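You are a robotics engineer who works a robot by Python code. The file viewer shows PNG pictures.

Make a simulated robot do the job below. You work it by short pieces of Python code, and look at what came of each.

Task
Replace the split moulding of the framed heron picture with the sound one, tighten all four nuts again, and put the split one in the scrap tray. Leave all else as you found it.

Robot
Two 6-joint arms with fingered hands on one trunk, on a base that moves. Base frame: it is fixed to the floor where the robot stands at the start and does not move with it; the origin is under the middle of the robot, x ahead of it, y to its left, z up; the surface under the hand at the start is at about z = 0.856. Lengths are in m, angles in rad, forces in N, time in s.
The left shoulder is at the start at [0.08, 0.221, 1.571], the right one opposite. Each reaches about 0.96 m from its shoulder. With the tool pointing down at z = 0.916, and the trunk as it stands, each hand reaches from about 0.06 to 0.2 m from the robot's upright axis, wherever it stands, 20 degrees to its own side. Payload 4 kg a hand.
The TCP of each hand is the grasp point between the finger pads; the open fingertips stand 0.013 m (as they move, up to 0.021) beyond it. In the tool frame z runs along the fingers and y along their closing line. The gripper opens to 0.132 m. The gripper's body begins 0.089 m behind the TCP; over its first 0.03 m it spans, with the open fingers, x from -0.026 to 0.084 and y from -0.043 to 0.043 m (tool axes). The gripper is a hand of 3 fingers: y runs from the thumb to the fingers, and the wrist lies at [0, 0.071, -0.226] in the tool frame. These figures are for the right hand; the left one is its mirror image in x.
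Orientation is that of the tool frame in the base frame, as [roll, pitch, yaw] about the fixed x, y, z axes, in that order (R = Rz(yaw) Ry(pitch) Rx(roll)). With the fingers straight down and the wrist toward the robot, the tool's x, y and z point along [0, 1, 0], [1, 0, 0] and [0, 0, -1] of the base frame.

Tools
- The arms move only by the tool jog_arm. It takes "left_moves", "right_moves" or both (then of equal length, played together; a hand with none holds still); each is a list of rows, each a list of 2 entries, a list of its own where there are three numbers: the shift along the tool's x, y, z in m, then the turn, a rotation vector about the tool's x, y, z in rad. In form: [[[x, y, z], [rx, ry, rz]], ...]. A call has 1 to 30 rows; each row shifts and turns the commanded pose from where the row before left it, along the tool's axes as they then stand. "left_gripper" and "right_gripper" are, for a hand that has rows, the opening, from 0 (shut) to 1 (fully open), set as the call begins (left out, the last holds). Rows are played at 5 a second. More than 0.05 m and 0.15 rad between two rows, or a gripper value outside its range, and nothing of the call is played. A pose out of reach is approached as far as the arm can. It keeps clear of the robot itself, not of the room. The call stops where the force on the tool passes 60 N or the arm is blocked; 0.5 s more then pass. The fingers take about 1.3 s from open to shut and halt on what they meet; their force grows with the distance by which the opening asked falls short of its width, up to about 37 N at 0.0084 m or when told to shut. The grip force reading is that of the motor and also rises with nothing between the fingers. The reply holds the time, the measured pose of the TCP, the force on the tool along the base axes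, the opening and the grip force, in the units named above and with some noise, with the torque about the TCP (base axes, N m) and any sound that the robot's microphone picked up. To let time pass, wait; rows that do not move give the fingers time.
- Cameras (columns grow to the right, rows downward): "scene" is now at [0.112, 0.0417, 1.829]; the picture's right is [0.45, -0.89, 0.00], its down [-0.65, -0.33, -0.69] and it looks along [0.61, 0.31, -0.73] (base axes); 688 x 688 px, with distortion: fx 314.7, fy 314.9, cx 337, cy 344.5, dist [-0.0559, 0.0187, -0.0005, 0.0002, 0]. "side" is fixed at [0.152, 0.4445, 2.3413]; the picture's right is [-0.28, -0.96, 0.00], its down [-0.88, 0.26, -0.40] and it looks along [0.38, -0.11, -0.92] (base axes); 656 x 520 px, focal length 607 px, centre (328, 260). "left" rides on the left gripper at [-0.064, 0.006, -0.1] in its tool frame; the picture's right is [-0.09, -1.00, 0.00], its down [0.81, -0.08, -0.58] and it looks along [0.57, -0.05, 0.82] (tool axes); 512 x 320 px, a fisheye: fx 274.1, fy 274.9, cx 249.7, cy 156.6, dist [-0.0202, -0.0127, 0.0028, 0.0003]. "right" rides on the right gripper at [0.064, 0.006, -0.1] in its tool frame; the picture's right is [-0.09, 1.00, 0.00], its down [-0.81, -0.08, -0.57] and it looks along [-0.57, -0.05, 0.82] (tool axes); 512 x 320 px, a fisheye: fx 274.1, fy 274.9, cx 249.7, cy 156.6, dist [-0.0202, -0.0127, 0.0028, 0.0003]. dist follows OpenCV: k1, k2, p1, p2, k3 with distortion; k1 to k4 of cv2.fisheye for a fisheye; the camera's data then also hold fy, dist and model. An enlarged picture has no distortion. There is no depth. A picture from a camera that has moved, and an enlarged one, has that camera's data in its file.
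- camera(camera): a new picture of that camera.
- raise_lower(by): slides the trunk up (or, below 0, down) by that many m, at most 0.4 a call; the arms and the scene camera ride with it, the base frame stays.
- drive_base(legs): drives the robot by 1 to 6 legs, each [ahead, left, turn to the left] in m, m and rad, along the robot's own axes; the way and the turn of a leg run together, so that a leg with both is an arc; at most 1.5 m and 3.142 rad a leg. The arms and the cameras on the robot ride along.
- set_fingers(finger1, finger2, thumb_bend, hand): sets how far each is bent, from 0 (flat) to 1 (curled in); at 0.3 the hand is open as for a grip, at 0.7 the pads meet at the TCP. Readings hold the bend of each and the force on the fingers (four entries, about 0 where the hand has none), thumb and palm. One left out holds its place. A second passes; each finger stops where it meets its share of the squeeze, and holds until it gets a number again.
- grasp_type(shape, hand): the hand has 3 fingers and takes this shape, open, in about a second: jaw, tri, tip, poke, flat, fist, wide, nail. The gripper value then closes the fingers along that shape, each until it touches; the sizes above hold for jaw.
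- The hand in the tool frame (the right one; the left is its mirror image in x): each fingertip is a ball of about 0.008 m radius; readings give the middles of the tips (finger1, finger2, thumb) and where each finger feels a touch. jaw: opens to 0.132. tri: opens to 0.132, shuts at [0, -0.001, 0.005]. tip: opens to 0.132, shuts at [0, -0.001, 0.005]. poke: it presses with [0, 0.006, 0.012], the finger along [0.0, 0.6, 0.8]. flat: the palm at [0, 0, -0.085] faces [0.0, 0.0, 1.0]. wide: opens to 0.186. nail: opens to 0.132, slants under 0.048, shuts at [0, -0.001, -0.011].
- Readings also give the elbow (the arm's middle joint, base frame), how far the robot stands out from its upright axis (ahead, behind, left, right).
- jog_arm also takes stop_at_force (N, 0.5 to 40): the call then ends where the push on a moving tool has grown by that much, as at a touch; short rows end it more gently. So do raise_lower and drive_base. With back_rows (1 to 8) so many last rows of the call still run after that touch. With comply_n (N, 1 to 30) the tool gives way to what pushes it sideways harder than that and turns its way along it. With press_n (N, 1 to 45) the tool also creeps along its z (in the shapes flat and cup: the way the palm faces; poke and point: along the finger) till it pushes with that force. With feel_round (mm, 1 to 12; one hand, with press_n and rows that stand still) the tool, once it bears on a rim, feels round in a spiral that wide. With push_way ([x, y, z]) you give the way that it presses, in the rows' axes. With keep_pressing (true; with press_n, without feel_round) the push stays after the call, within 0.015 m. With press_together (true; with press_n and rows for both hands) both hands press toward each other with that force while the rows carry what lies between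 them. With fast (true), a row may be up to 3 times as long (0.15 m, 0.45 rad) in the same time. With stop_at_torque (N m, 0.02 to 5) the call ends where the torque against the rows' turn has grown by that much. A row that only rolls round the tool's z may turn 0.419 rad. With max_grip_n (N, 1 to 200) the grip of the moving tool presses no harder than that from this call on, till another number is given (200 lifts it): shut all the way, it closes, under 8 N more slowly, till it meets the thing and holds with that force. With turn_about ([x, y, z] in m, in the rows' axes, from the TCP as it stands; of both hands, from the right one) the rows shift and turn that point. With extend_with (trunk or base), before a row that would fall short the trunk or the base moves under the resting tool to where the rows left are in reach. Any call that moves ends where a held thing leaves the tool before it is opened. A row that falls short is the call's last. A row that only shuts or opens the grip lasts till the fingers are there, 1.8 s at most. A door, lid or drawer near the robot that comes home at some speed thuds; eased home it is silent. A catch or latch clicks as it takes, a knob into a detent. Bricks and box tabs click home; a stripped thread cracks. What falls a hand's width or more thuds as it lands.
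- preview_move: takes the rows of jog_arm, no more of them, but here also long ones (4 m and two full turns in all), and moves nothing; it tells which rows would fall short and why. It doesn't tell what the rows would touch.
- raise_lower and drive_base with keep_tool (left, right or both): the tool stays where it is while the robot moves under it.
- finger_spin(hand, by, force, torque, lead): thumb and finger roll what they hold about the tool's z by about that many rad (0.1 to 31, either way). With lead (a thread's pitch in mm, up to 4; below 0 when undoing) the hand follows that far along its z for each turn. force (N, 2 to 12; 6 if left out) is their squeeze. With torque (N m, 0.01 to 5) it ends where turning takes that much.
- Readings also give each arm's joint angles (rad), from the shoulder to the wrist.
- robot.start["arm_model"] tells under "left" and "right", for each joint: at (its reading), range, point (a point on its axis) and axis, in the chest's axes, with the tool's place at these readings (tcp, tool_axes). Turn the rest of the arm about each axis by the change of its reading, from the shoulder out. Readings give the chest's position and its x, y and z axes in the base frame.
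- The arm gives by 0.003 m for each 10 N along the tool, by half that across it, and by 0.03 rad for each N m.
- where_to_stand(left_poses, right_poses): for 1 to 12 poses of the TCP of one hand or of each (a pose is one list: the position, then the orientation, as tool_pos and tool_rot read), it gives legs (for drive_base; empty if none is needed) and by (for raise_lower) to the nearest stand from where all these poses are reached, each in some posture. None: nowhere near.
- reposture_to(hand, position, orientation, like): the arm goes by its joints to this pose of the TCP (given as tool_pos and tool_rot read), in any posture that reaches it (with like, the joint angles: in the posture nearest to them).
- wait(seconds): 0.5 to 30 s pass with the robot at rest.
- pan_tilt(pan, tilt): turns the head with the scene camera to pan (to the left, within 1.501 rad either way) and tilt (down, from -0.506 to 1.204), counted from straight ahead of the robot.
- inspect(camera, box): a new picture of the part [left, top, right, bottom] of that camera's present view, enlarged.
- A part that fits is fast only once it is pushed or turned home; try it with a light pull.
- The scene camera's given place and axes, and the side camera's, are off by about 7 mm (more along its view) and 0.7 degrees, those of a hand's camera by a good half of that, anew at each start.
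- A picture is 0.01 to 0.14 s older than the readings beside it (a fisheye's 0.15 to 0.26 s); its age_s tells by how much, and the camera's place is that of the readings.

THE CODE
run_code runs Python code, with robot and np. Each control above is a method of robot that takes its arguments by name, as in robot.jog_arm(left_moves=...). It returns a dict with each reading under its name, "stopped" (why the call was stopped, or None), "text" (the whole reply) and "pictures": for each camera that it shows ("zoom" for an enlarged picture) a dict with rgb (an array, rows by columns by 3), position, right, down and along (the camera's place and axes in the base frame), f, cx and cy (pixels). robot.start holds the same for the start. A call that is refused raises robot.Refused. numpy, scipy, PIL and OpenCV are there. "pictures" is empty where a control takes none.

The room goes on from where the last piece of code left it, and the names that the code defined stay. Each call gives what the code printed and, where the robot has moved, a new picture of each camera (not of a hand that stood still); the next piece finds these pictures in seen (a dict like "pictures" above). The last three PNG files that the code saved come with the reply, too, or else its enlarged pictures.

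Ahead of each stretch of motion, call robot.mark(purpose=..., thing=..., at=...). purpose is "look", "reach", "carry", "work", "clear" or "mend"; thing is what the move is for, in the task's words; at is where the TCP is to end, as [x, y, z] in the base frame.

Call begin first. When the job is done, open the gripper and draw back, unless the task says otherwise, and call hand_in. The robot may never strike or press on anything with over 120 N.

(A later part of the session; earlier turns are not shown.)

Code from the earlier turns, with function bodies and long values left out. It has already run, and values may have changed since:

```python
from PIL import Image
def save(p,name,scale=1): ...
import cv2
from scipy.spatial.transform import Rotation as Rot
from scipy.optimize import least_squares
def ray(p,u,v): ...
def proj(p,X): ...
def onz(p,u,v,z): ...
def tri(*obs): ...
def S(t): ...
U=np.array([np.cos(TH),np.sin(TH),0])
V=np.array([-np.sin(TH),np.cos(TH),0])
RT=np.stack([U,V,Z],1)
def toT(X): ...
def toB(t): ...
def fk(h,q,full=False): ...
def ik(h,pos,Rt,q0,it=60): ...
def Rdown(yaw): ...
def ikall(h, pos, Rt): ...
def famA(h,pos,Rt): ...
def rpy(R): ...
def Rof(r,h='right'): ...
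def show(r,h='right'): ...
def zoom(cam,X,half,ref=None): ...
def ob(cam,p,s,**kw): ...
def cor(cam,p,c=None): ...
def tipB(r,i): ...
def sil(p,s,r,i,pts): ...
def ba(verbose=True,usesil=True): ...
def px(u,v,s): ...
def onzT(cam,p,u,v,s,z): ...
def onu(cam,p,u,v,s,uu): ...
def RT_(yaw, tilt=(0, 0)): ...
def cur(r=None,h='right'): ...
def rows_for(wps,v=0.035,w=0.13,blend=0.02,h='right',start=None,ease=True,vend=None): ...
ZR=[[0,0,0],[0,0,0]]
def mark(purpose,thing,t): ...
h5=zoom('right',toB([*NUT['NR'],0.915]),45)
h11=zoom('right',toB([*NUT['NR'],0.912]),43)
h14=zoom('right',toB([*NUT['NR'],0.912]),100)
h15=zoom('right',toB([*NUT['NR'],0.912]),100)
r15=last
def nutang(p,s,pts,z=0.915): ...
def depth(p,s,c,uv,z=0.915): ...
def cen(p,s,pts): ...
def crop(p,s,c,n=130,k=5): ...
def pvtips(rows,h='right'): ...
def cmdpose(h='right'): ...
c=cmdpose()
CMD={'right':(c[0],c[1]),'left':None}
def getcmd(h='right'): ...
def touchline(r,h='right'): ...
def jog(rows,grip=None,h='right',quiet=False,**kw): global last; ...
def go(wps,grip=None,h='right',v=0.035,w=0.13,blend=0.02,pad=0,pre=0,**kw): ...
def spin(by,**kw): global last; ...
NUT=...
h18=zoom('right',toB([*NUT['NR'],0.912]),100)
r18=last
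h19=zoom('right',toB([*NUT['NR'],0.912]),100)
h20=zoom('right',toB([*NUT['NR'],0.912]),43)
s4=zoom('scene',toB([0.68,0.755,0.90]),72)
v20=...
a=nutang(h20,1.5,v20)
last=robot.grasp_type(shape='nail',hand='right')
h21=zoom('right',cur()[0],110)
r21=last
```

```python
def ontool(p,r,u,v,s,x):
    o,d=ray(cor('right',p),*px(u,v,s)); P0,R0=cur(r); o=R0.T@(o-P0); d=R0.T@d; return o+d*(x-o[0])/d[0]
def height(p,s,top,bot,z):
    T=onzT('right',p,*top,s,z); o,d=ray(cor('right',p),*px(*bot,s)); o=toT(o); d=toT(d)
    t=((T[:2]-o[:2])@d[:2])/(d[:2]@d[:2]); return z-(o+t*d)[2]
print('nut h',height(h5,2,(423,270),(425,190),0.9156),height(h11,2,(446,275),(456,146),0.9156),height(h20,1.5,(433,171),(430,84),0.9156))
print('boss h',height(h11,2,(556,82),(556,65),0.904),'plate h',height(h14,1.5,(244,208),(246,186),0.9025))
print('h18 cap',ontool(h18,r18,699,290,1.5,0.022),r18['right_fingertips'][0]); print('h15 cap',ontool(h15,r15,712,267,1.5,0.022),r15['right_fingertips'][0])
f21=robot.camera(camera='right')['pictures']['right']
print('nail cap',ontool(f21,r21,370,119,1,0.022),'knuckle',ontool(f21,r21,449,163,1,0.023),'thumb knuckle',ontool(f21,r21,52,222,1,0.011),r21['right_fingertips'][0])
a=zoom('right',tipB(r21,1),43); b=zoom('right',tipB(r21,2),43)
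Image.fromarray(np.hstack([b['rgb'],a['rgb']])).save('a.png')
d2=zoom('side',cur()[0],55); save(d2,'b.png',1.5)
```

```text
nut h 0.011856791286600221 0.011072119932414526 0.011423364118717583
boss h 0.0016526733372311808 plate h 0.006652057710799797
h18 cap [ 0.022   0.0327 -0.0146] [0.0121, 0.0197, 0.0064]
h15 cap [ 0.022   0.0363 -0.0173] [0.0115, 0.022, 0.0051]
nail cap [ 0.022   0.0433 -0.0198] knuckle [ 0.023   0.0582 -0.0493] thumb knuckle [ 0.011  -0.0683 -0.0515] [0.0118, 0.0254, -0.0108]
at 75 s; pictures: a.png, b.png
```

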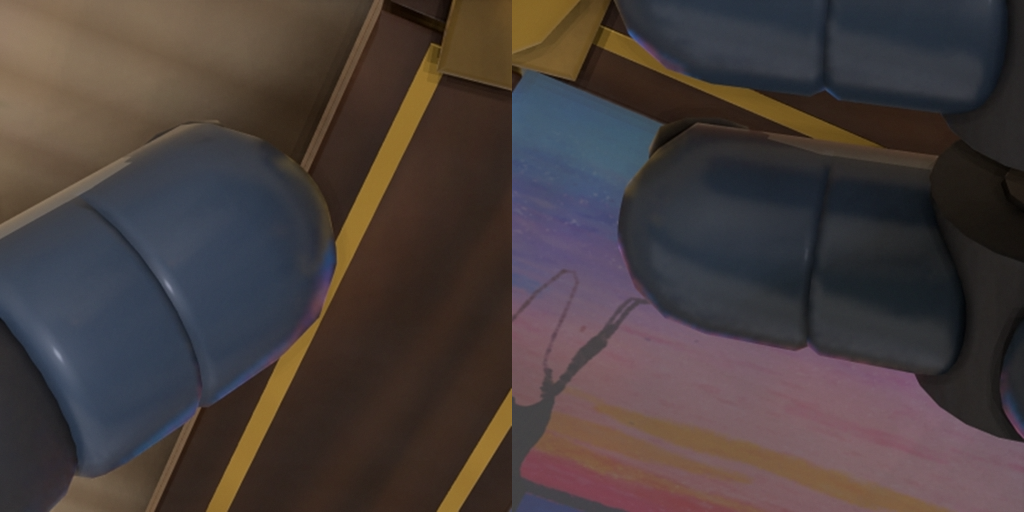

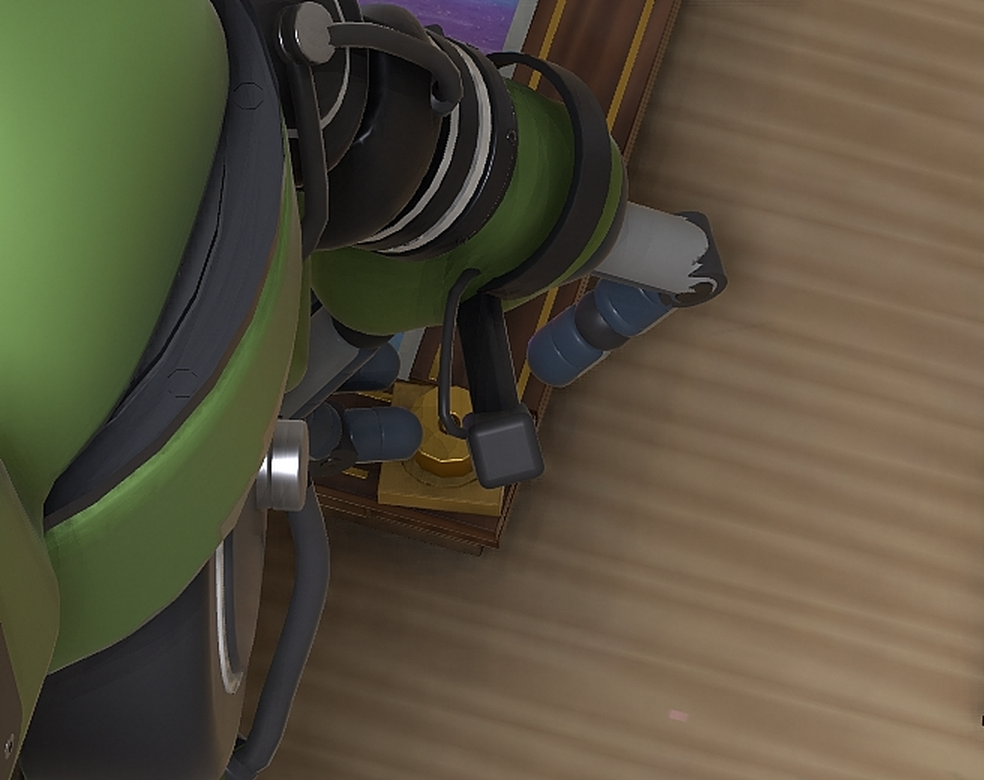

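```python
NUT['NR']=np.array([0.5547,0.6711])
mark('work','near right nut',[*NUT['NR'],0.902])
go([([*NUT['NR'],0.915],95),([*NUT['NR'],0.9022],92,0.008)],pad=1,blend=0.005)
jog([ZR],grip=0.0,max_grip_n=10)
h22=zoom('right',cur()[0]+[0,0,0.01],100); save(h22,'a.png',1.5); r22=last
```

```text
t 76.8 stop None | T [0.5548 0.6713 0.9032] yaw 91.93 zax [ 0.001  -0.0006 -1.    ] | F [-0.5  0.3 -0.4] Tq [-0.   -0.01  0.  ] | w 0.0341 gf 0.2 ff [0.0, 0.0, 0.0, 0.0, 0.0, 0.1] | q [-0.239, -0.213, 0.0, 1.916, -0.703, -1.799, -1.501] chest z 1.4958
t 78.3 stop None | T [0.5542 0.6712 0.9027] yaw 91.93 zax [ 0.0009  0.0016 -1.    ] | F [-1.2  1.5  0.3] Tq [ 0.02  0.02 -0.01] | w 0.0165 gf 7.2 ff [3.1, 4.7, 0.0, 0.0, 6.0, 0.0] | q [-0.237, -0.215, 0.0, 1.916, -0.7, -1.796, -1.503] chest z 1.4958
   tips [[0.0116, 0.016, -0.011], [-0.0122, 0.0185, -0.0121], [-0.0007, -0.0162, -0.013]] touch [[0.0068, 0.0095, -0.0056], [-0.0073, 0.0127, -0.0058], [-0.0004, -0.0108, -0.0105]]
at 78 s; pictures: scene, right, side, a.png
```

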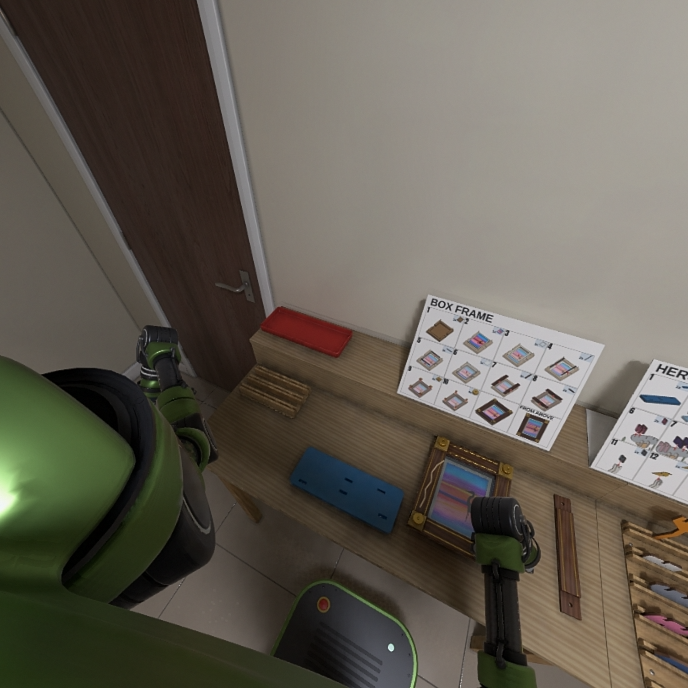

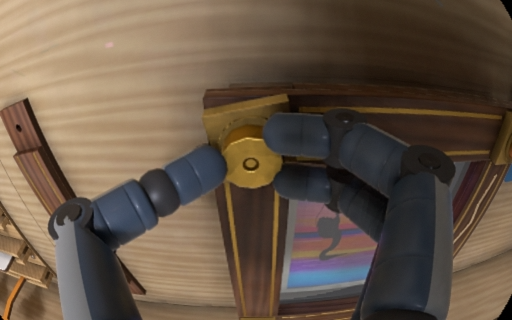

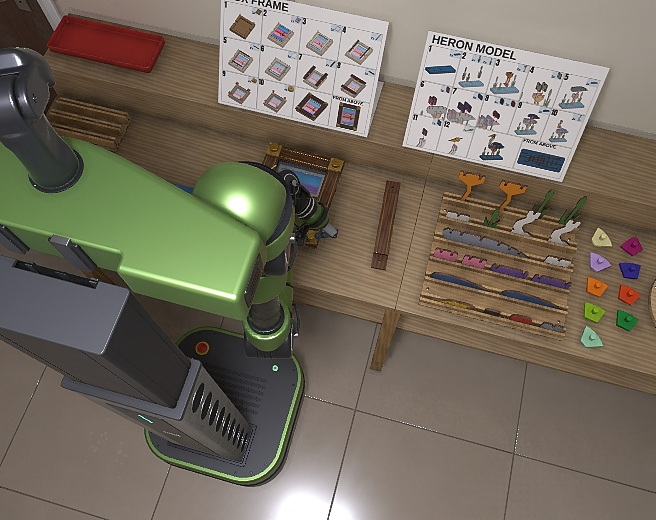

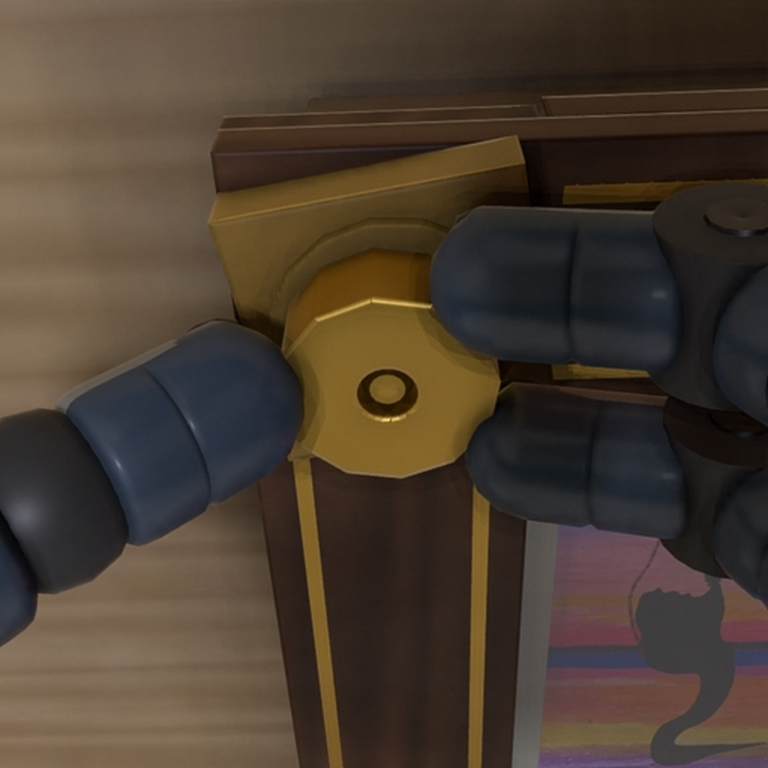

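```python
go([([*NUT['NR'],0.9022],137)],w=0.13,pad=2)
h23=zoom('right',cur()[0]+[0,0,0.01],100); save(h23,'a.png',1.5); r23=last
```

```text
t 80.7 stop None | T [0.5546 0.6702 0.9028] yaw 137.03 zax [-0.0002 -0.0025 -1.    ] | F [-0.1 -2.3  0. ] Tq [ 0.03 -0.01 -0.02] | w 0.0165 gf 10.5 ff [3.7, 4.0, 0.0, 0.0, 8.0, 0.0] | q [-0.197, -0.353, 0.0, 2.026, -0.576, -1.269, -2.14] chest z 1.4958
   tips [[0.0121, 0.015, -0.0111], [-0.0124, 0.0168, -0.0106], [-0.0002, -0.0171, -0.0121]] touch [[0.0075, 0.0097, -0.0059], [-0.0071, 0.0123, -0.0075], [-0.0014, -0.0104, -0.0115]]
at 81 s; pictures: scene, right, side, a.png
```

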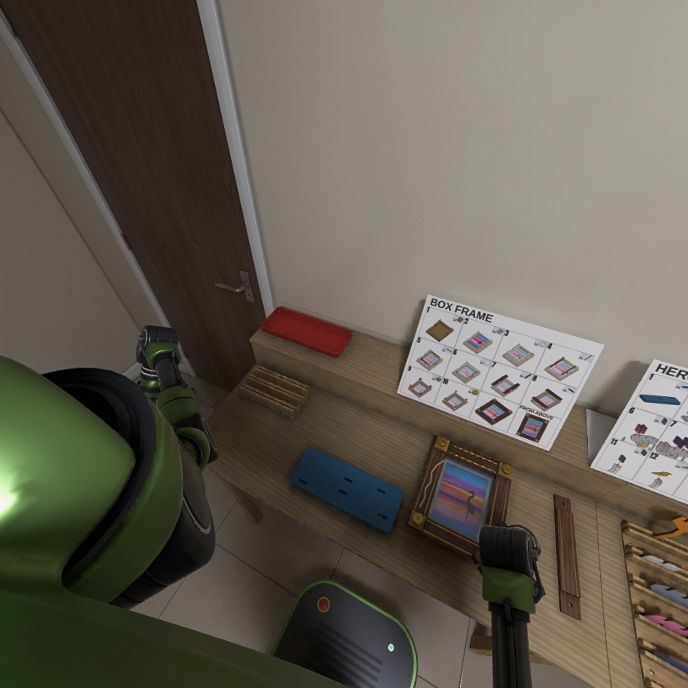

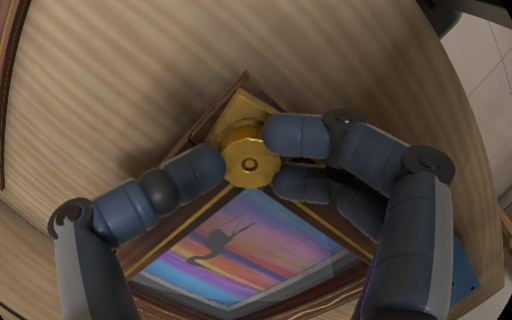

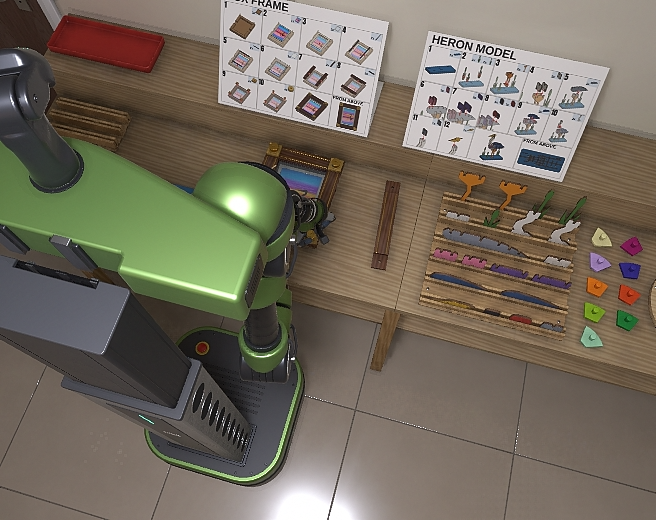

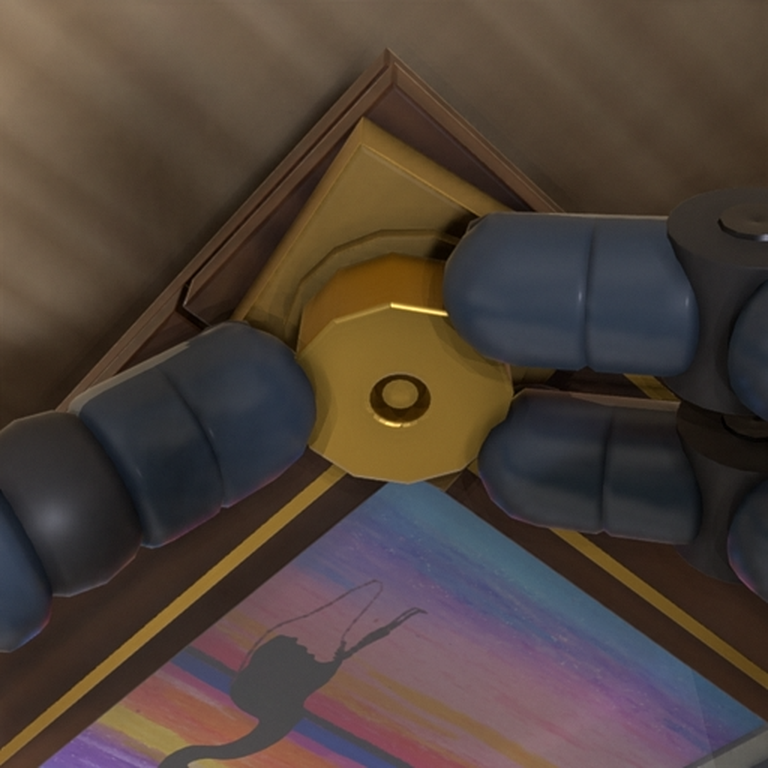

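```python
def yawof(R): return np.degrees(np.arctan2(R[:,1]@V,R[:,1]@U))%360
def roll_rows(dyaw,step=0.27):
    a=-np.radians(dyaw); n=max(1,int(np.ceil(abs(a)/step+ (1 if abs(a)>0.4 else 0)))); wt=np.ones(n)
    if n>2: wt[0]=wt[-1]=0.5
    return [[[0,0,0],[0,0,float(a*x/wt.sum())]] for x in wt]
def brief(tag=''):
    r=last; print(tag,'t',r['clock'],'T',toT(r['right_tool_pos']),'yaw %.1f'%yawof(Rof(r)),'F',toT(r['right_ft_force']).round(1),'Tz',r['right_ft_torque'][2],'w',r['right_width'],'ff',[r['right_finger forces'][i] for i in (0,1,4)],'tipz',[t[2] for t in r['right_fingertips']],r['stopped'] or '')
def turn_to(y,pre=0,grip=None,**kw):
    return jog([ZR]*pre+roll_rows(y-yawof(getcmd()[1])),grip,quiet=True,**kw)
turn_to(172); brief('turn')
for i in range(3):
    turn_to(87,pre=1,grip=0.028); brief('back')
    jog([ZR],grip=0.0,quiet=True); brief('grip')
    turn_to(172); brief('turn')
h24=zoom('right',cur()[0]+[0,0,0.012],43); save(h24,'a.png',1.5); r24=last
```

```text
turn t 82.0 T [0.5564 0.6719 0.9024] yaw 172.0 F [ 2.8 -0.3  0.6] Tz -0.04 w 0.0164 ff [3.4, 4.7, 9.8] tipz [-0.0111, -0.0106, -0.0121] 
back t 84.9 T [0.5552 0.6708 0.9015] yaw 87.1 F [-1.  -0.   0.1] Tz 0.03 w 0.0277 ff [0.0, 0.0, 0.0] tipz [-0.0113, -0.0114, -0.0124] 
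grip t 85.9 T [0.5554 0.6709 0.9012] yaw 87.1 F [2.3 1.4 0. ] Tz -0.04 w 0.0173 ff [2.8, 3.0, 4.6] tipz [-0.0107, -0.0105, -0.0119] 
turn t 87.8 T [0.5556 0.6727 0.9029] yaw 171.9 F [ 1.2  4.9 -0.2] Tz -0.04 w 0.016 ff [4.7, 6.7, 7.9] tipz [-0.0112, -0.0099, -0.0119] 
back t 91.3 T [0.5547 0.6706 0.9027] yaw 86.9 F [ 0.  -0.2 -0.1] Tz -0.03 w 0.0276 ff [0.0, 0.0, 0.1] tipz [-0.0099, -0.0097, -0.0117] 
grip t 92.8 T [0.5545 0.6703 0.9025] yaw 87.0 F [-0.3 -0.8  0. ] Tz -0.03 w 0.0166 ff [3.6, 5.0, 9.4] tipz [-0.0106, -0.0104, -0.0111] 
turn t 94.7 T [0.5557 0.6726 0.902 ] yaw 172.1 F [-0.2  2.5  0.3] Tz -0.02 w 0.0161 ff [3.9, 6.2, 9.1] tipz [-0.0109, -0.0104, -0.0111] 
back t 97.5 T [0.5542 0.6727 0.9028] yaw 86.8 F [-0.4 -0.  -0.3] Tz -0.03 w 0.0276 ff [0.0, 0.0, 0.0] tipz [-0.0112, -0.0108, -0.0126] 
grip t 98.8 T [0.5543 0.6723 0.9024] yaw 86.9 F [ 0.5  0.9 -0.7] Tz -0.02 w 0.0176 ff [3.9, 4.6, 8.3] tipz [-0.011, -0.0111, -0.0134] 
turn t 100.7 T [0.5552 0.6724 0.9014] yaw 172.2 F [-0.9  3.1  2.5] Tz -0.01 w 0.0176 ff [4.3, 6.2, 8.8] tipz [-0.011, -0.0111, -0.0134]
at 101 s; pictures: scene, right, side, a.png
```

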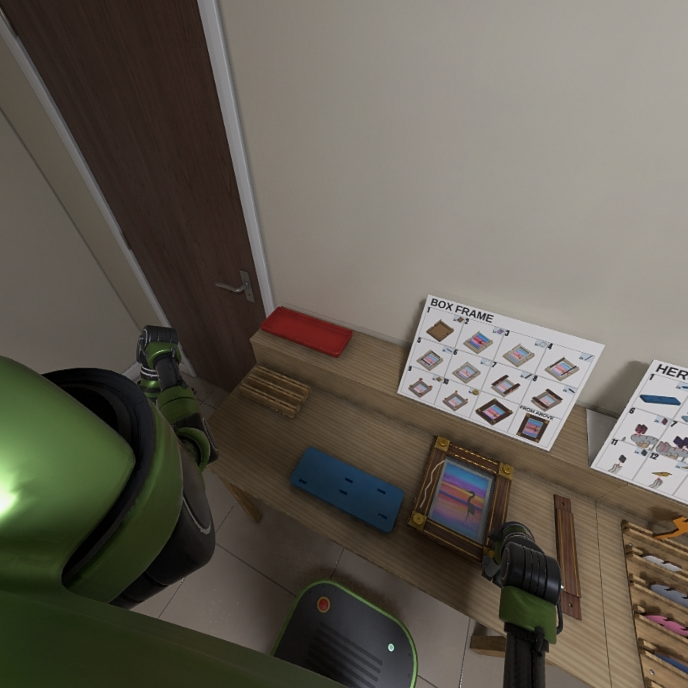

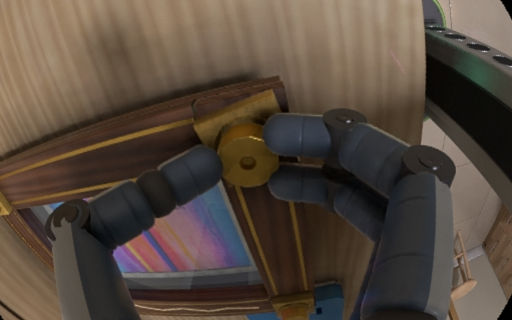

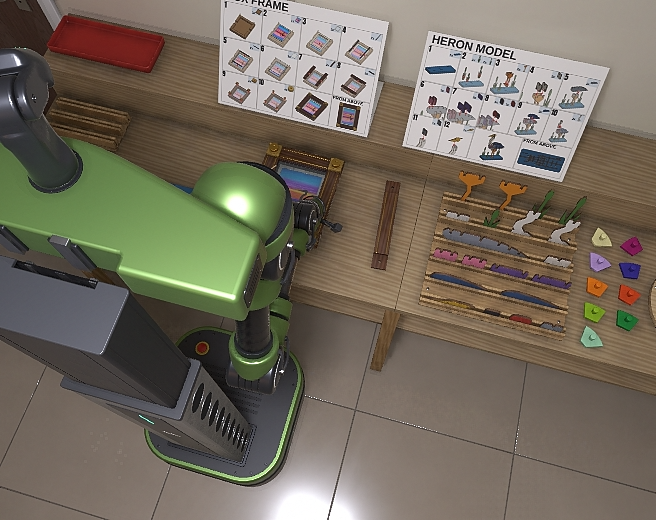

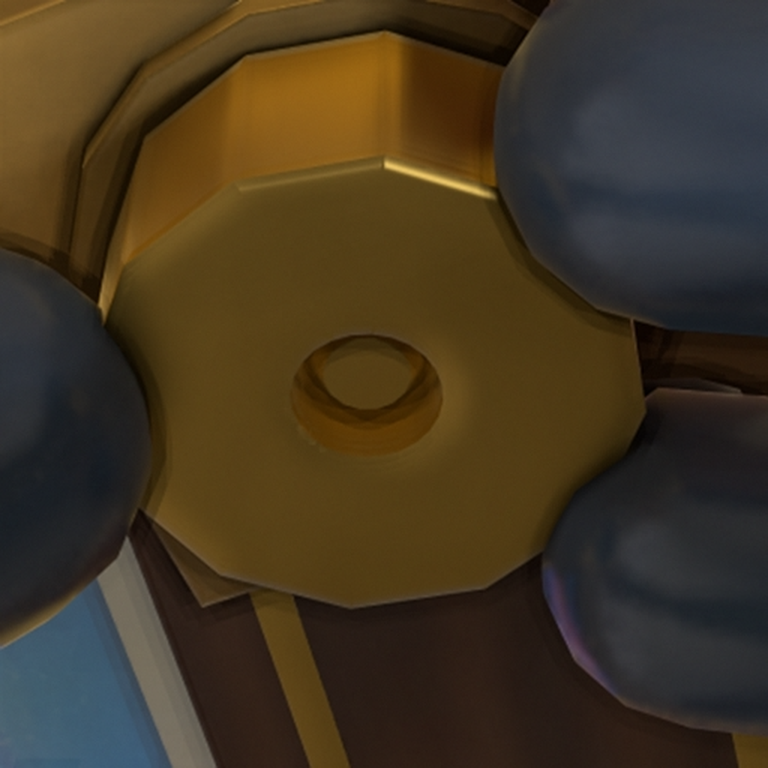

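```python
v24=[(237,188),(385,162),(645,413),(487,589),(353,607),(222,576),(122,272)]
a=nutang(h24,1.5,v24,z=0.917); print(a,depth(h24,1.5,a[0],(367,372.5),z=0.917))
im=cv2.resize(h24['rgb'][200:320,185:305],None,fx=6,fy=6,interpolation=cv2.INTER_CUBIC); Image.fromarray(np.clip(im.astype(float)*2,0,255).astype('uint8')).save('a.png')
```

```text
(array([0.5549, 0.67  , 0.0123]), np.float64(13.4), 0.0002) (np.float64(2.07), np.float64(0.04))
at 101 s; pictures: a.png
```

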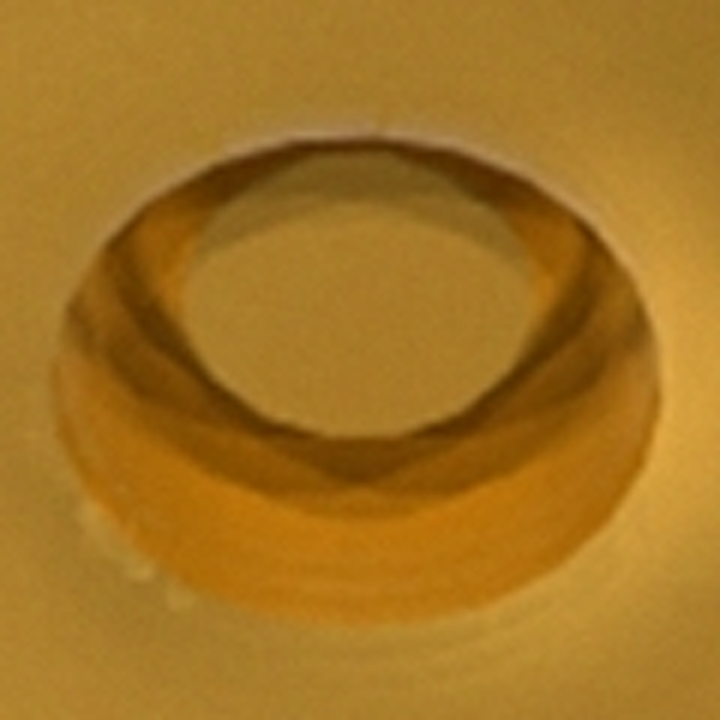

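```python
NUT['NR']=np.array([0.5549,0.6708])
def tcp_for_thumb(pt,yaw,zc):  # TCP (table frame) that puts the open thumb over pt
    a=np.radians(yaw); return [pt[0]+0.0745*np.cos(a),pt[1]+0.0745*np.sin(a),zc]
def crank_rows(a0,revs,rad=0.0085,n=10):
    # a0: start angle (rad, table frame); revs>0 = anticlockwise from above = undo
    R=getcmd()[1]; N=int(round(abs(revs)*n)); an=a0+np.sign(revs)*2*np.pi*np.arange(N+1)/n
    pts=np.stack([rad*np.cos(an),rad*np.sin(an),0*an],1)@RT.T
    return [[(R.T@d).tolist(),[0,0,0]] for d in np.diff(pts,axis=0)]
mark('work','near right nut',tcp_for_thumb(NUT['NR'],140,0.929))
go([([*NUT['NR'],0.926],165)],grip=0.030,pre=1)
a0=np.radians(140)
pt=NUT['NR']+0.0085*np.array([np.cos(a0),np.sin(a0)])
go([(tcp_for_thumb(NUT['NR']+0.04*np.array([0.9,-0.4]),150,0.940),150),(tcp_for_thumb(pt,140,0.936),140)],grip=0.132,pad=1)
jog([ZR]*4,press_n=4); print(last.get('right_mean force'))
h25=zoom('right',tipB(last,2),60); save(h25,'a.png',1.5); r25=last
```

```text
t 102.7 stop None | T [0.5536 0.6725 0.9251] yaw 164.71 zax [-0.0013  0.0014 -1.    ] | F [-0.3  0.1 -0.1] Tq [ 0.    0.   -0.02] | w 0.0302 gf 0.0 ff [0.0, 0.1, 0.0, 0.0, 0.0, 0.1] | q [-0.082, -0.41, 0.0, 2.133, -0.248, -1.065, -2.752] chest z 1.4959
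t 104.4 stop None | T [0.4909 0.722  0.9352] yaw 139.90 zax [ 0.0006 -0.0018 -1.    ] | F [-0.4  0.  -0.2] Tq [0. 0. 0.] | w 0.1308 gf 0.1 ff [0.0, 0.0, 0.0, 0.1, 0.0, 0.0] | q [-0.499, -0.483, 0.0, 2.206, -0.649, -1.45, -1.96] chest z 1.4959
t 105.6 stop None | T [0.4918 0.7218 0.9304] yaw 140.01 zax [ 0.0022 -0.0045 -1.    ] | F [-0.4 -0.1  0.4] Tq [0. 0. 0.] | w 0.1308 gf 0.1 ff [0.0, 0.0, 0.0, 0.0, 0.0, 0.0] | q [-0.499, -0.482, 0.0, 2.189, -0.649, -1.438, -1.953] chest z 1.4959
[0.18, 0.28, -0.36]
at 106 s; pictures: scene, right, side, a.png
```

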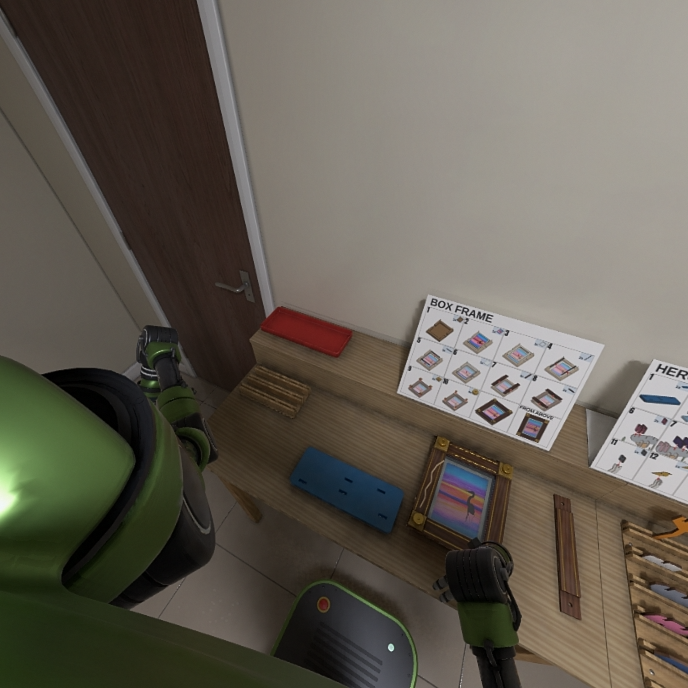

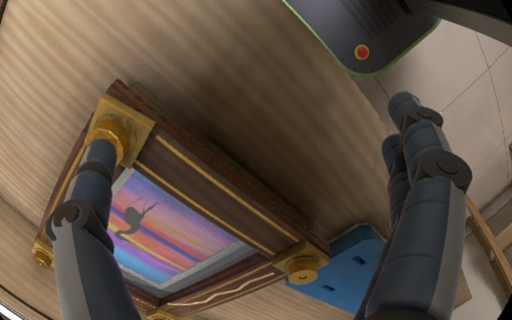

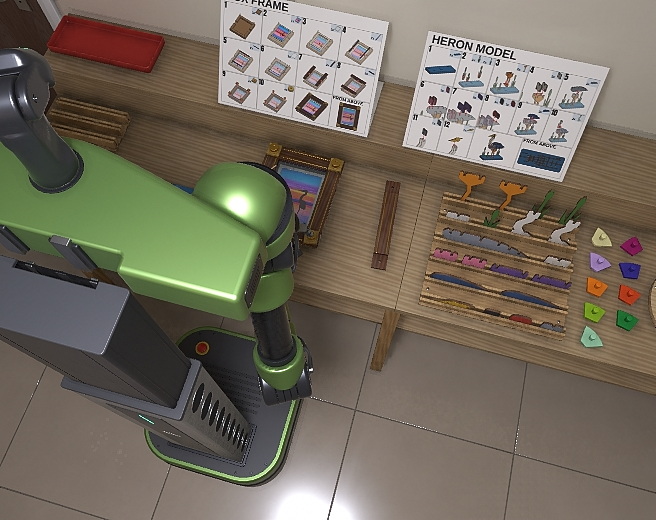

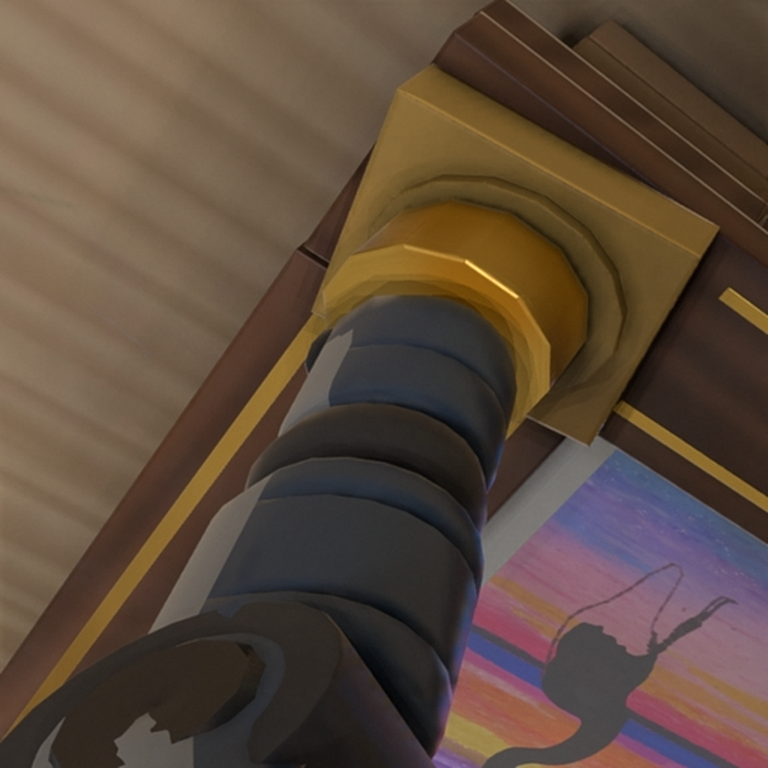

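```python
jog([ZR]*5,press_n=4); print(last.get('right_mean force'), 'cmd',toT(getcmd()[0]))
jog(crank_rows(a0,3),press_n=4); print('cmd',toT(getcmd()[0]))
h26=zoom('right',tipB(last,2),60); save(h26,'a.png',1.5); r26=last
```

```text
t 107.2 stop None | T [0.4906 0.7222 0.9257] yaw 139.84 zax [ 0.005  -0.0043 -1.    ] | F [-0.9 -0.4  4.6] Tq [-0.21 -0.23 -0.07] | w 0.1316 gf 0.0 ff [0.0, 0.0, 0.0, 0.0, 4.1, 0.0] | q [-0.503, -0.483, 0.0, 2.176, -0.654, -1.428, -1.937] chest z 1.4967
   tips [[0.012, 0.0741, 0.0042], [-0.0119, 0.0733, 0.005], [0.0005, -0.076, 0.0041]] touch [None, None, [-0.0008, -0.0758, 0.0109]]
[-0.21, 0.23, 1.71] cmd [0.4911 0.722  0.9245]
t 113.8 stop None | T [0.4923 0.7237 0.9252] yaw 140.13 zax [ 0.0071 -0.0033 -1.    ] | F [1.7 0.2 3.6] Tq [-0.17 -0.18  0.16] | w 0.1316 gf 0.1 ff [0.0, 0.0, 0.1, 0.0, 3.4, 0.0] | q [-0.499, -0.483, 0.0, 2.176, -0.653, -1.421, -1.943] chest z 1.4968
   tips [[0.012, 0.0741, 0.0042], [-0.0119, 0.0733, 0.005], [0.0004, -0.0762, 0.0035]] touch [None, None, [-0.0004, -0.0771, 0.0109]]
cmd [0.4912 0.7221 0.924 ]
at 114 s; pictures: scene, right, side, a.png
```

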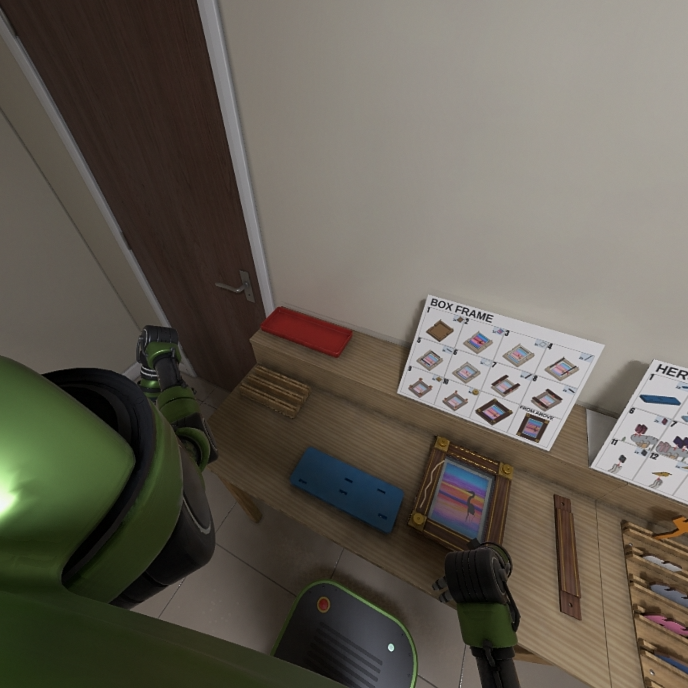

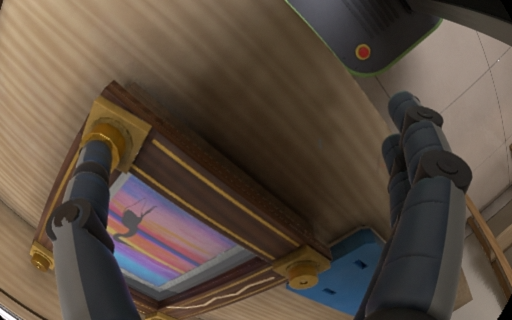

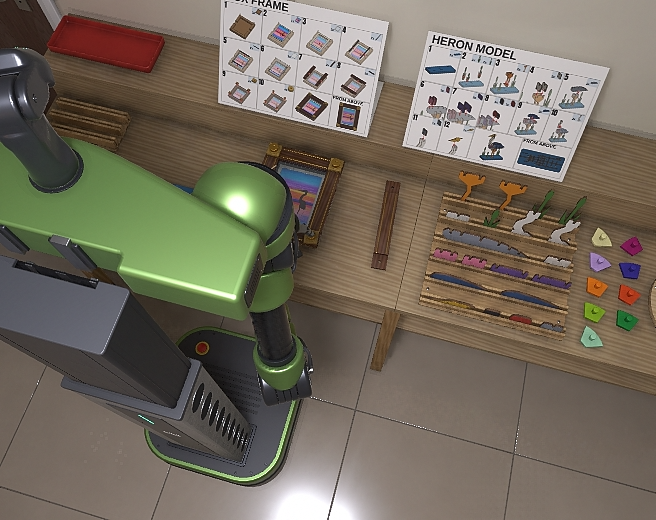

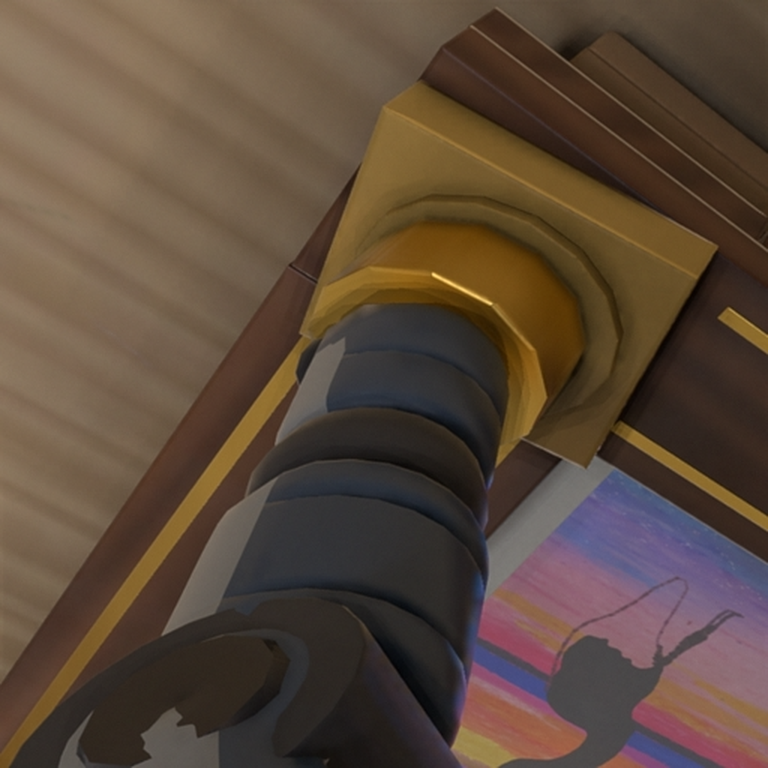

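```python
def nutfit(p,s,pts,z,c0,rad=0.0124):
    W=np.array([onzT('right',p,*uv,s,z) for uv in pts])[:,:2]
    def f(x):
        a=np.arctan2(W[:,1]-x[1],W[:,0]-x[0]); k=np.round((a-x[2])/(np.pi/6))
        return (W-x[:2]-rad*np.stack([np.cos(x[2]+k*np.pi/6),np.sin(x[2]+k*np.pi/6)],1)).ravel()
    so=least_squares(f,[*c0,np.arctan2(*(W[0]-c0)[::-1])]); return so.x[:2],round(np.degrees(so.x[2])%30,1),round(float(np.abs(so.fun).max()),4)
print(nutfit(h25,1.5,[(353,256),(407,245),(466,260),(517,297),(549,347),(548,392)],0.9165,NUT['NR']))
print(nutfit(h26,1.5,[(375,268),(433,274),(490,304),(533,349),(546,396)],0.9165,NUT['NR']))
for p,a,b,c in ((h25,(397,91),(703,257),(593,446)),(h26,(383,107),(699,279),(587,469))):
    W=np.array([onzT('right',p,*uv,1.5,0.9025) for uv in (a,b,c)]); print('plate centre',(W[0]+W[2])/2,np.linalg.norm(W[0]-W[1]),np.linalg.norm(W[2]-W[1]))
for r_ in (r26,): print(toT(cur(r_)[0]+Rof(r_)@np.array(r_['right_touch'][2])))
```

```text
(array([0.5536, 0.6692]), np.float64(11.8), 0.0004)
(array([0.5547, 0.6706]), np.float64(23.9), 0.0005)
plate centre [0.5534 0.6703 0.9025] 0.036032770180645914 0.03540973531278923
plate centre [0.5551 0.6715 0.9025] 0.03644909828900981 0.035930221551329064
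[0.5518 0.6745 0.9149]
at 114 s; pictures: none, as the robot has not moved
```

```python
def crank2(c,revs,rad=0.009,n=14,lead_in=2):
    p,R=getcmd(); con=toT(p+R@np.array([0,-0.0765,0.011]))[:2]; d=con-c; a0=np.arctan2(d[1],d[0])
    N=int(round(abs(revs)*n)); an=a0+np.sign(revs)*2*np.pi*np.arange(N+1)/n
    pts=np.stack([rad*np.cos(an),rad*np.sin(an)],1); pts=np.vstack([np.linspace(d,pts[0],lead_in+1)[:-1],pts]) if lead_in else np.vstack([d,pts[1:]])
    pts=np.c_[pts,np.zeros(len(pts))]@RT.T
    return [[(R.T@x).tolist(),[0,0,0]] for x in np.diff(pts,axis=0)]
jog(crank2(np.array([0.5548,0.6708]),2),press_n=9); print('cmd',toT(getcmd()[0]))
h27=zoom('right',tipB(last,2),60); save(h27,'a.png',1.5); r27=last
```

```text
t 120.4 stop None | T [0.4908 0.7244 0.9234] yaw 140.63 zax [ 0.0204 -0.0076 -0.9998] | F [ 4.5  1.8 10.4] Tq [-0.53 -0.64  0.32] | w 0.1316 gf 0.2 ff [0.0, 0.1, 0.0, 0.0, 10.4, 0.1] | q [-0.524, -0.492, 0.0, 2.171, -0.672, -1.41, -1.915] chest z 1.4969
   tips [[0.012, 0.0741, 0.0042], [-0.0119, 0.0733, 0.005], [0.0007, -0.0777, 0.0027]] touch [None, None, [-0.0004, -0.078, 0.0099]]
cmd [0.4879 0.7236 0.9185]
at 120 s; pictures: scene, side, a.png
```

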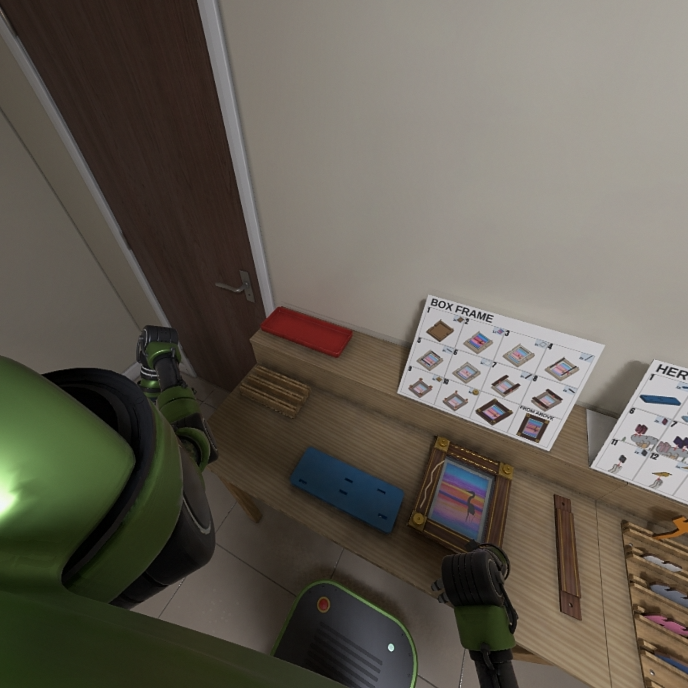

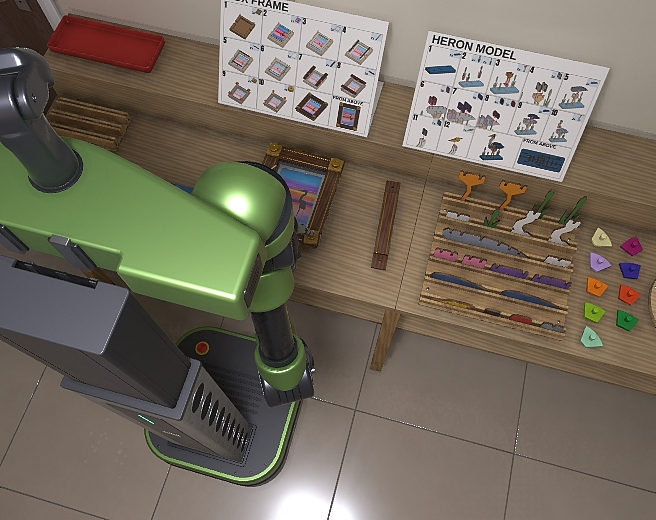

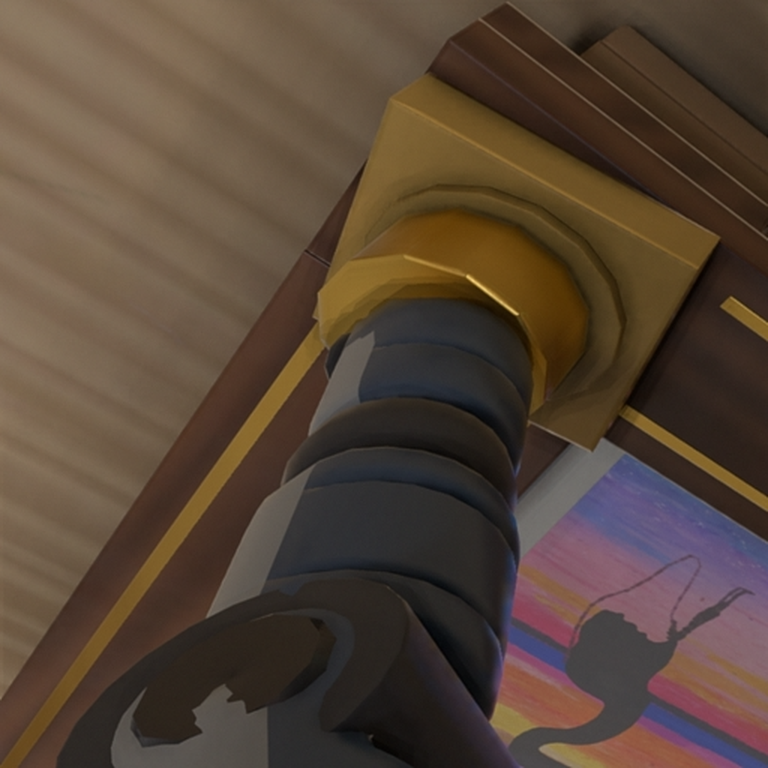

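```python
def chestframe(r=None):
    r=r or last; return np.array(r['chest position']),np.array(r['chest axes']).T
def yaw_range(t,cz,y0=140,marg=0.06,verbose=False):
    cp,cR=chestframe(); cp=cp.copy(); cp[2]=cz
    pos=cR.T@(toB(t)-cp); q,m=famA('right',pos,cR.T@RT_(y0))
    if m is None: return None
    out=[]
    for sg in (-1,1):
        qq=q.copy(); y=y0
        while abs(y-y0)<330:
            q2,e,m=ik('right',pos,cR.T@RT_(y+5*sg),qq)
            if e>1e-3 or m<marg or q2[3]<0.3: break
            qq=q2; y+=5*sg
        out.append(y)
    return out
for n,t in (('NR',[0.555,0.671]),('NL',[0.559,0.852]),('FR pulled',[0.738,0.666]),('FL pulled',[0.738,0.846])):
    print(n,[(cz,yaw_range([*t,0.903],cz),yaw_range([*t,0.913],cz)) for cz in (1.50,1.53,1.555,1.58)])
print(last['trunk travel left (down, up)'])
```

```text
NR [(1.5, [80, 170], [80, 170]), (1.53, [70, 170], [75, 170]), (1.555, [65, 170], [70, 170]), (1.58, [55, 170], [60, 170])]
NL [(1.5, [110, 200], [110, 200]), (1.53, [100, 200], [105, 200]), (1.555, [95, 200], [95, 200]), (1.58, [85, 200], [90, 200])]
FR pulled [(1.5, [65, 170], [65, 170]), (1.53, [50, 170], [55, 170]), (1.555, [25, 170], [40, 170]), (1.58, [-170, 170], [-170, 170])]
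FL pulled [(1.5, [75, 190], [80, 190]), (1.53, [40, 190], [60, 190]), (1.555, [50, 190], [-150, 190]), (1.58, [75, 190], [65, 190])]
[-0.749, 0.091]
at 120 s; pictures: none, as the robot has not moved
```

```python
NUT['NR']=np.array([0.5548,0.6708])
mark('reach','near right nut',[*NUT['NR'],0.9033])
last=robot.raise_lower(by=0.083); CMD['right']=None; show(last)
zc=0.9033
go([([*NUT['NR'],0.935],75),([*NUT['NR'],zc],62,0.012)],grip=0.034,pad=1,blend=0.012)
PITCH=0.0012
def tiny(dz=0,s=-1): return [[0,0,float(-dz)],[0,0,s*0.004]]
def stroke_out(y1,step=0.33,pre=2):
    y0=yawof(getcmd()[1]); y0=y0-360 if y0>270 else y0; s=-np.sign(y1-y0)
    return jog([tiny(0,s)]*pre+roll_rows(y1-y0+np.degrees(0.004*pre*s),step),0.0,quiet=True)
def stroke_back(y1,dz,step=0.4,op=0.029,xy=None):
    p,R=getcmd(); y0=yawof(R); y0=y0-360 if y0>270 else y0; s=-np.sign(y1-y0)
    d=np.array([0,0,dz])
    if xy is not None: d=toB([*xy,0])-p*[1,1,0]+[0,0,dz]
    rows=[tiny(0,s),[(R.T@d).tolist(),[0,0,s*0.004]]]
    return jog(rows+roll_rows(y1-y0+np.degrees(0.008*s),step),op,quiet=True)
mark('work','near right nut',[*NUT['NR'],0.906])
for i in range(7):
    if i: stroke_back(62,PITCH*108/360); brief('  back')
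    stroke_out(170); brief('turn')
h28=zoom('right',cur()[0]+[0,0,0.008],60); save(h28,'a.png',1.5); r28=last
```

```text
t 122.0 stop None | T [0.4872 0.7248 1.001 ] yaw 139.95 zax [-0.0031 -0.0013 -1.    ] | F [ 0.5 -0.   0.8] Tq [ 0.    0.   -0.03] | w 0.1316 gf 0.1 ff [0.0, 0.1, 0.0, 0.0, 0.0, 0.1] | q [-0.508, -0.487, 0.0, 2.164, -0.649, -1.421, -1.925] chest z 1.5772
t 125.0 stop None | T [0.5544 0.6721 0.9038] yaw 61.97 zax [-0.0025 -0.0005 -1.    ] | F [ 0.3  0.7 -0.4] Tq [-0.01 -0.02  0.02] | w 0.0343 gf 0.1 ff [0.1, 0.0, 0.0, 0.0, 0.0, 0.1] | q [-0.19, -0.101, 0.0, 1.573, -0.559, -1.899, -0.963] chest z 1.578
turn t 127.3 T [0.5562 0.6728 0.9029] yaw 170.1 F [ 1.5  6.  -0.2] Tz -0.04 w 0.0158 ff [5.3, 7.9, 8.2] tipz [-0.0111, -0.0116, -0.0123] 
  back t 130.3 T [0.5549 0.6692 0.9036] yaw 62.0 F [ 0.8 -0.4  0.6] Tz 0.01 w 0.0285 ff [0.0, 0.0, 0.0] tipz [-0.0103, -0.0114, -0.0119] 
turn t 132.6 T [0.5552 0.6727 0.9052] yaw 170.3 F [-2.5  3.9  0.3] Tz -0.02 w 0.0155 ff [7.8, 5.6, 5.9] tipz [-0.0103, -0.0108, -0.0129] 
  back t 135.3 T [0.5545 0.672  0.9039] yaw 62.0 F [-0.2 -0.2 -0.3] Tz -0.02 w 0.0287 ff [0.0, 0.0, 0.1] tipz [-0.0113, -0.0111, -0.013] 
turn t 137.7 T [0.5535 0.6698 0.904 ] yaw 170.1 F [-5.5 -3.   2.1] Tz -0.06 w 0.0168 ff [9.5, 4.1, 5.4] tipz [-0.0112, -0.0112, -0.0129] 
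  back t 140.6 T [0.5558 0.6703 0.9035] yaw 62.0 F [ 0.  -1.  -0.1] Tz 0.01 w 0.0293 ff [0.0, 0.0, 0.0] tipz [-0.0107, -0.0108, -0.0115] 
turn t 142.8 T [0.5538 0.6708 0.9049] yaw 169.9 F [-5.2 -0.6  1.3] Tz -0.06 w 0.017 ff [8.1, 5.5, 5.9] tipz [-0.011, -0.011, -0.0138] 
  back t 145.3 T [0.5561 0.6713 0.9039] yaw 62.0 F [ 0.4  0.1 -0.1] Tz 0.02 w 0.0288 ff [0.1, 0.0, 0.1] tipz [-0.0107, -0.0112, -0.0114] 
turn t 147.7 T [0.5536 0.6693 0.9036] yaw 169.9 F [-3.6 -1.6 -0.1] Tz 0.0 w 0.0169 ff [7.3, 5.6, 6.1] tipz [-0.0105, -0.0109, -0.0125] 
  back t 150.7 T [0.5554 0.6714 0.9046] yaw 62.0 F [ 0.1 -0.3 -0.2] Tz 0.02 w 0.0299 ff [0.1, 0.0, 0.1] tipz [-0.0119, -0.0115, -0.0118] 
turn t 153.0 T [0.5533 0.6696 0.9047] yaw 170.1 F [-4.5  1.7 -0.5] Tz -0.08 w 0.0167 ff [7.8, 5.3, 5.7] tipz [-0.0098, -0.0104, -0.0134] 
  back t 155.9 T [0.555  0.6703 0.9066] yaw 62.0 F [ 0.5 -0.2 -0.7] Tz 0.03 w 0.029 ff [0.0, 0.0, 0.0] tipz [-0.0108, -0.0108, -0.0116] 
turn t 158.4 T [0.5535 0.6695 0.906 ] yaw 170.1 F [-7.6 -3.1  1.7] Tz -0.02 w 0.0165 ff [7.5, 7.0, 7.1] tipz [-0.0108, -0.009, -0.0128]
at 158 s; pictures: scene, right, left, side, a.png
```

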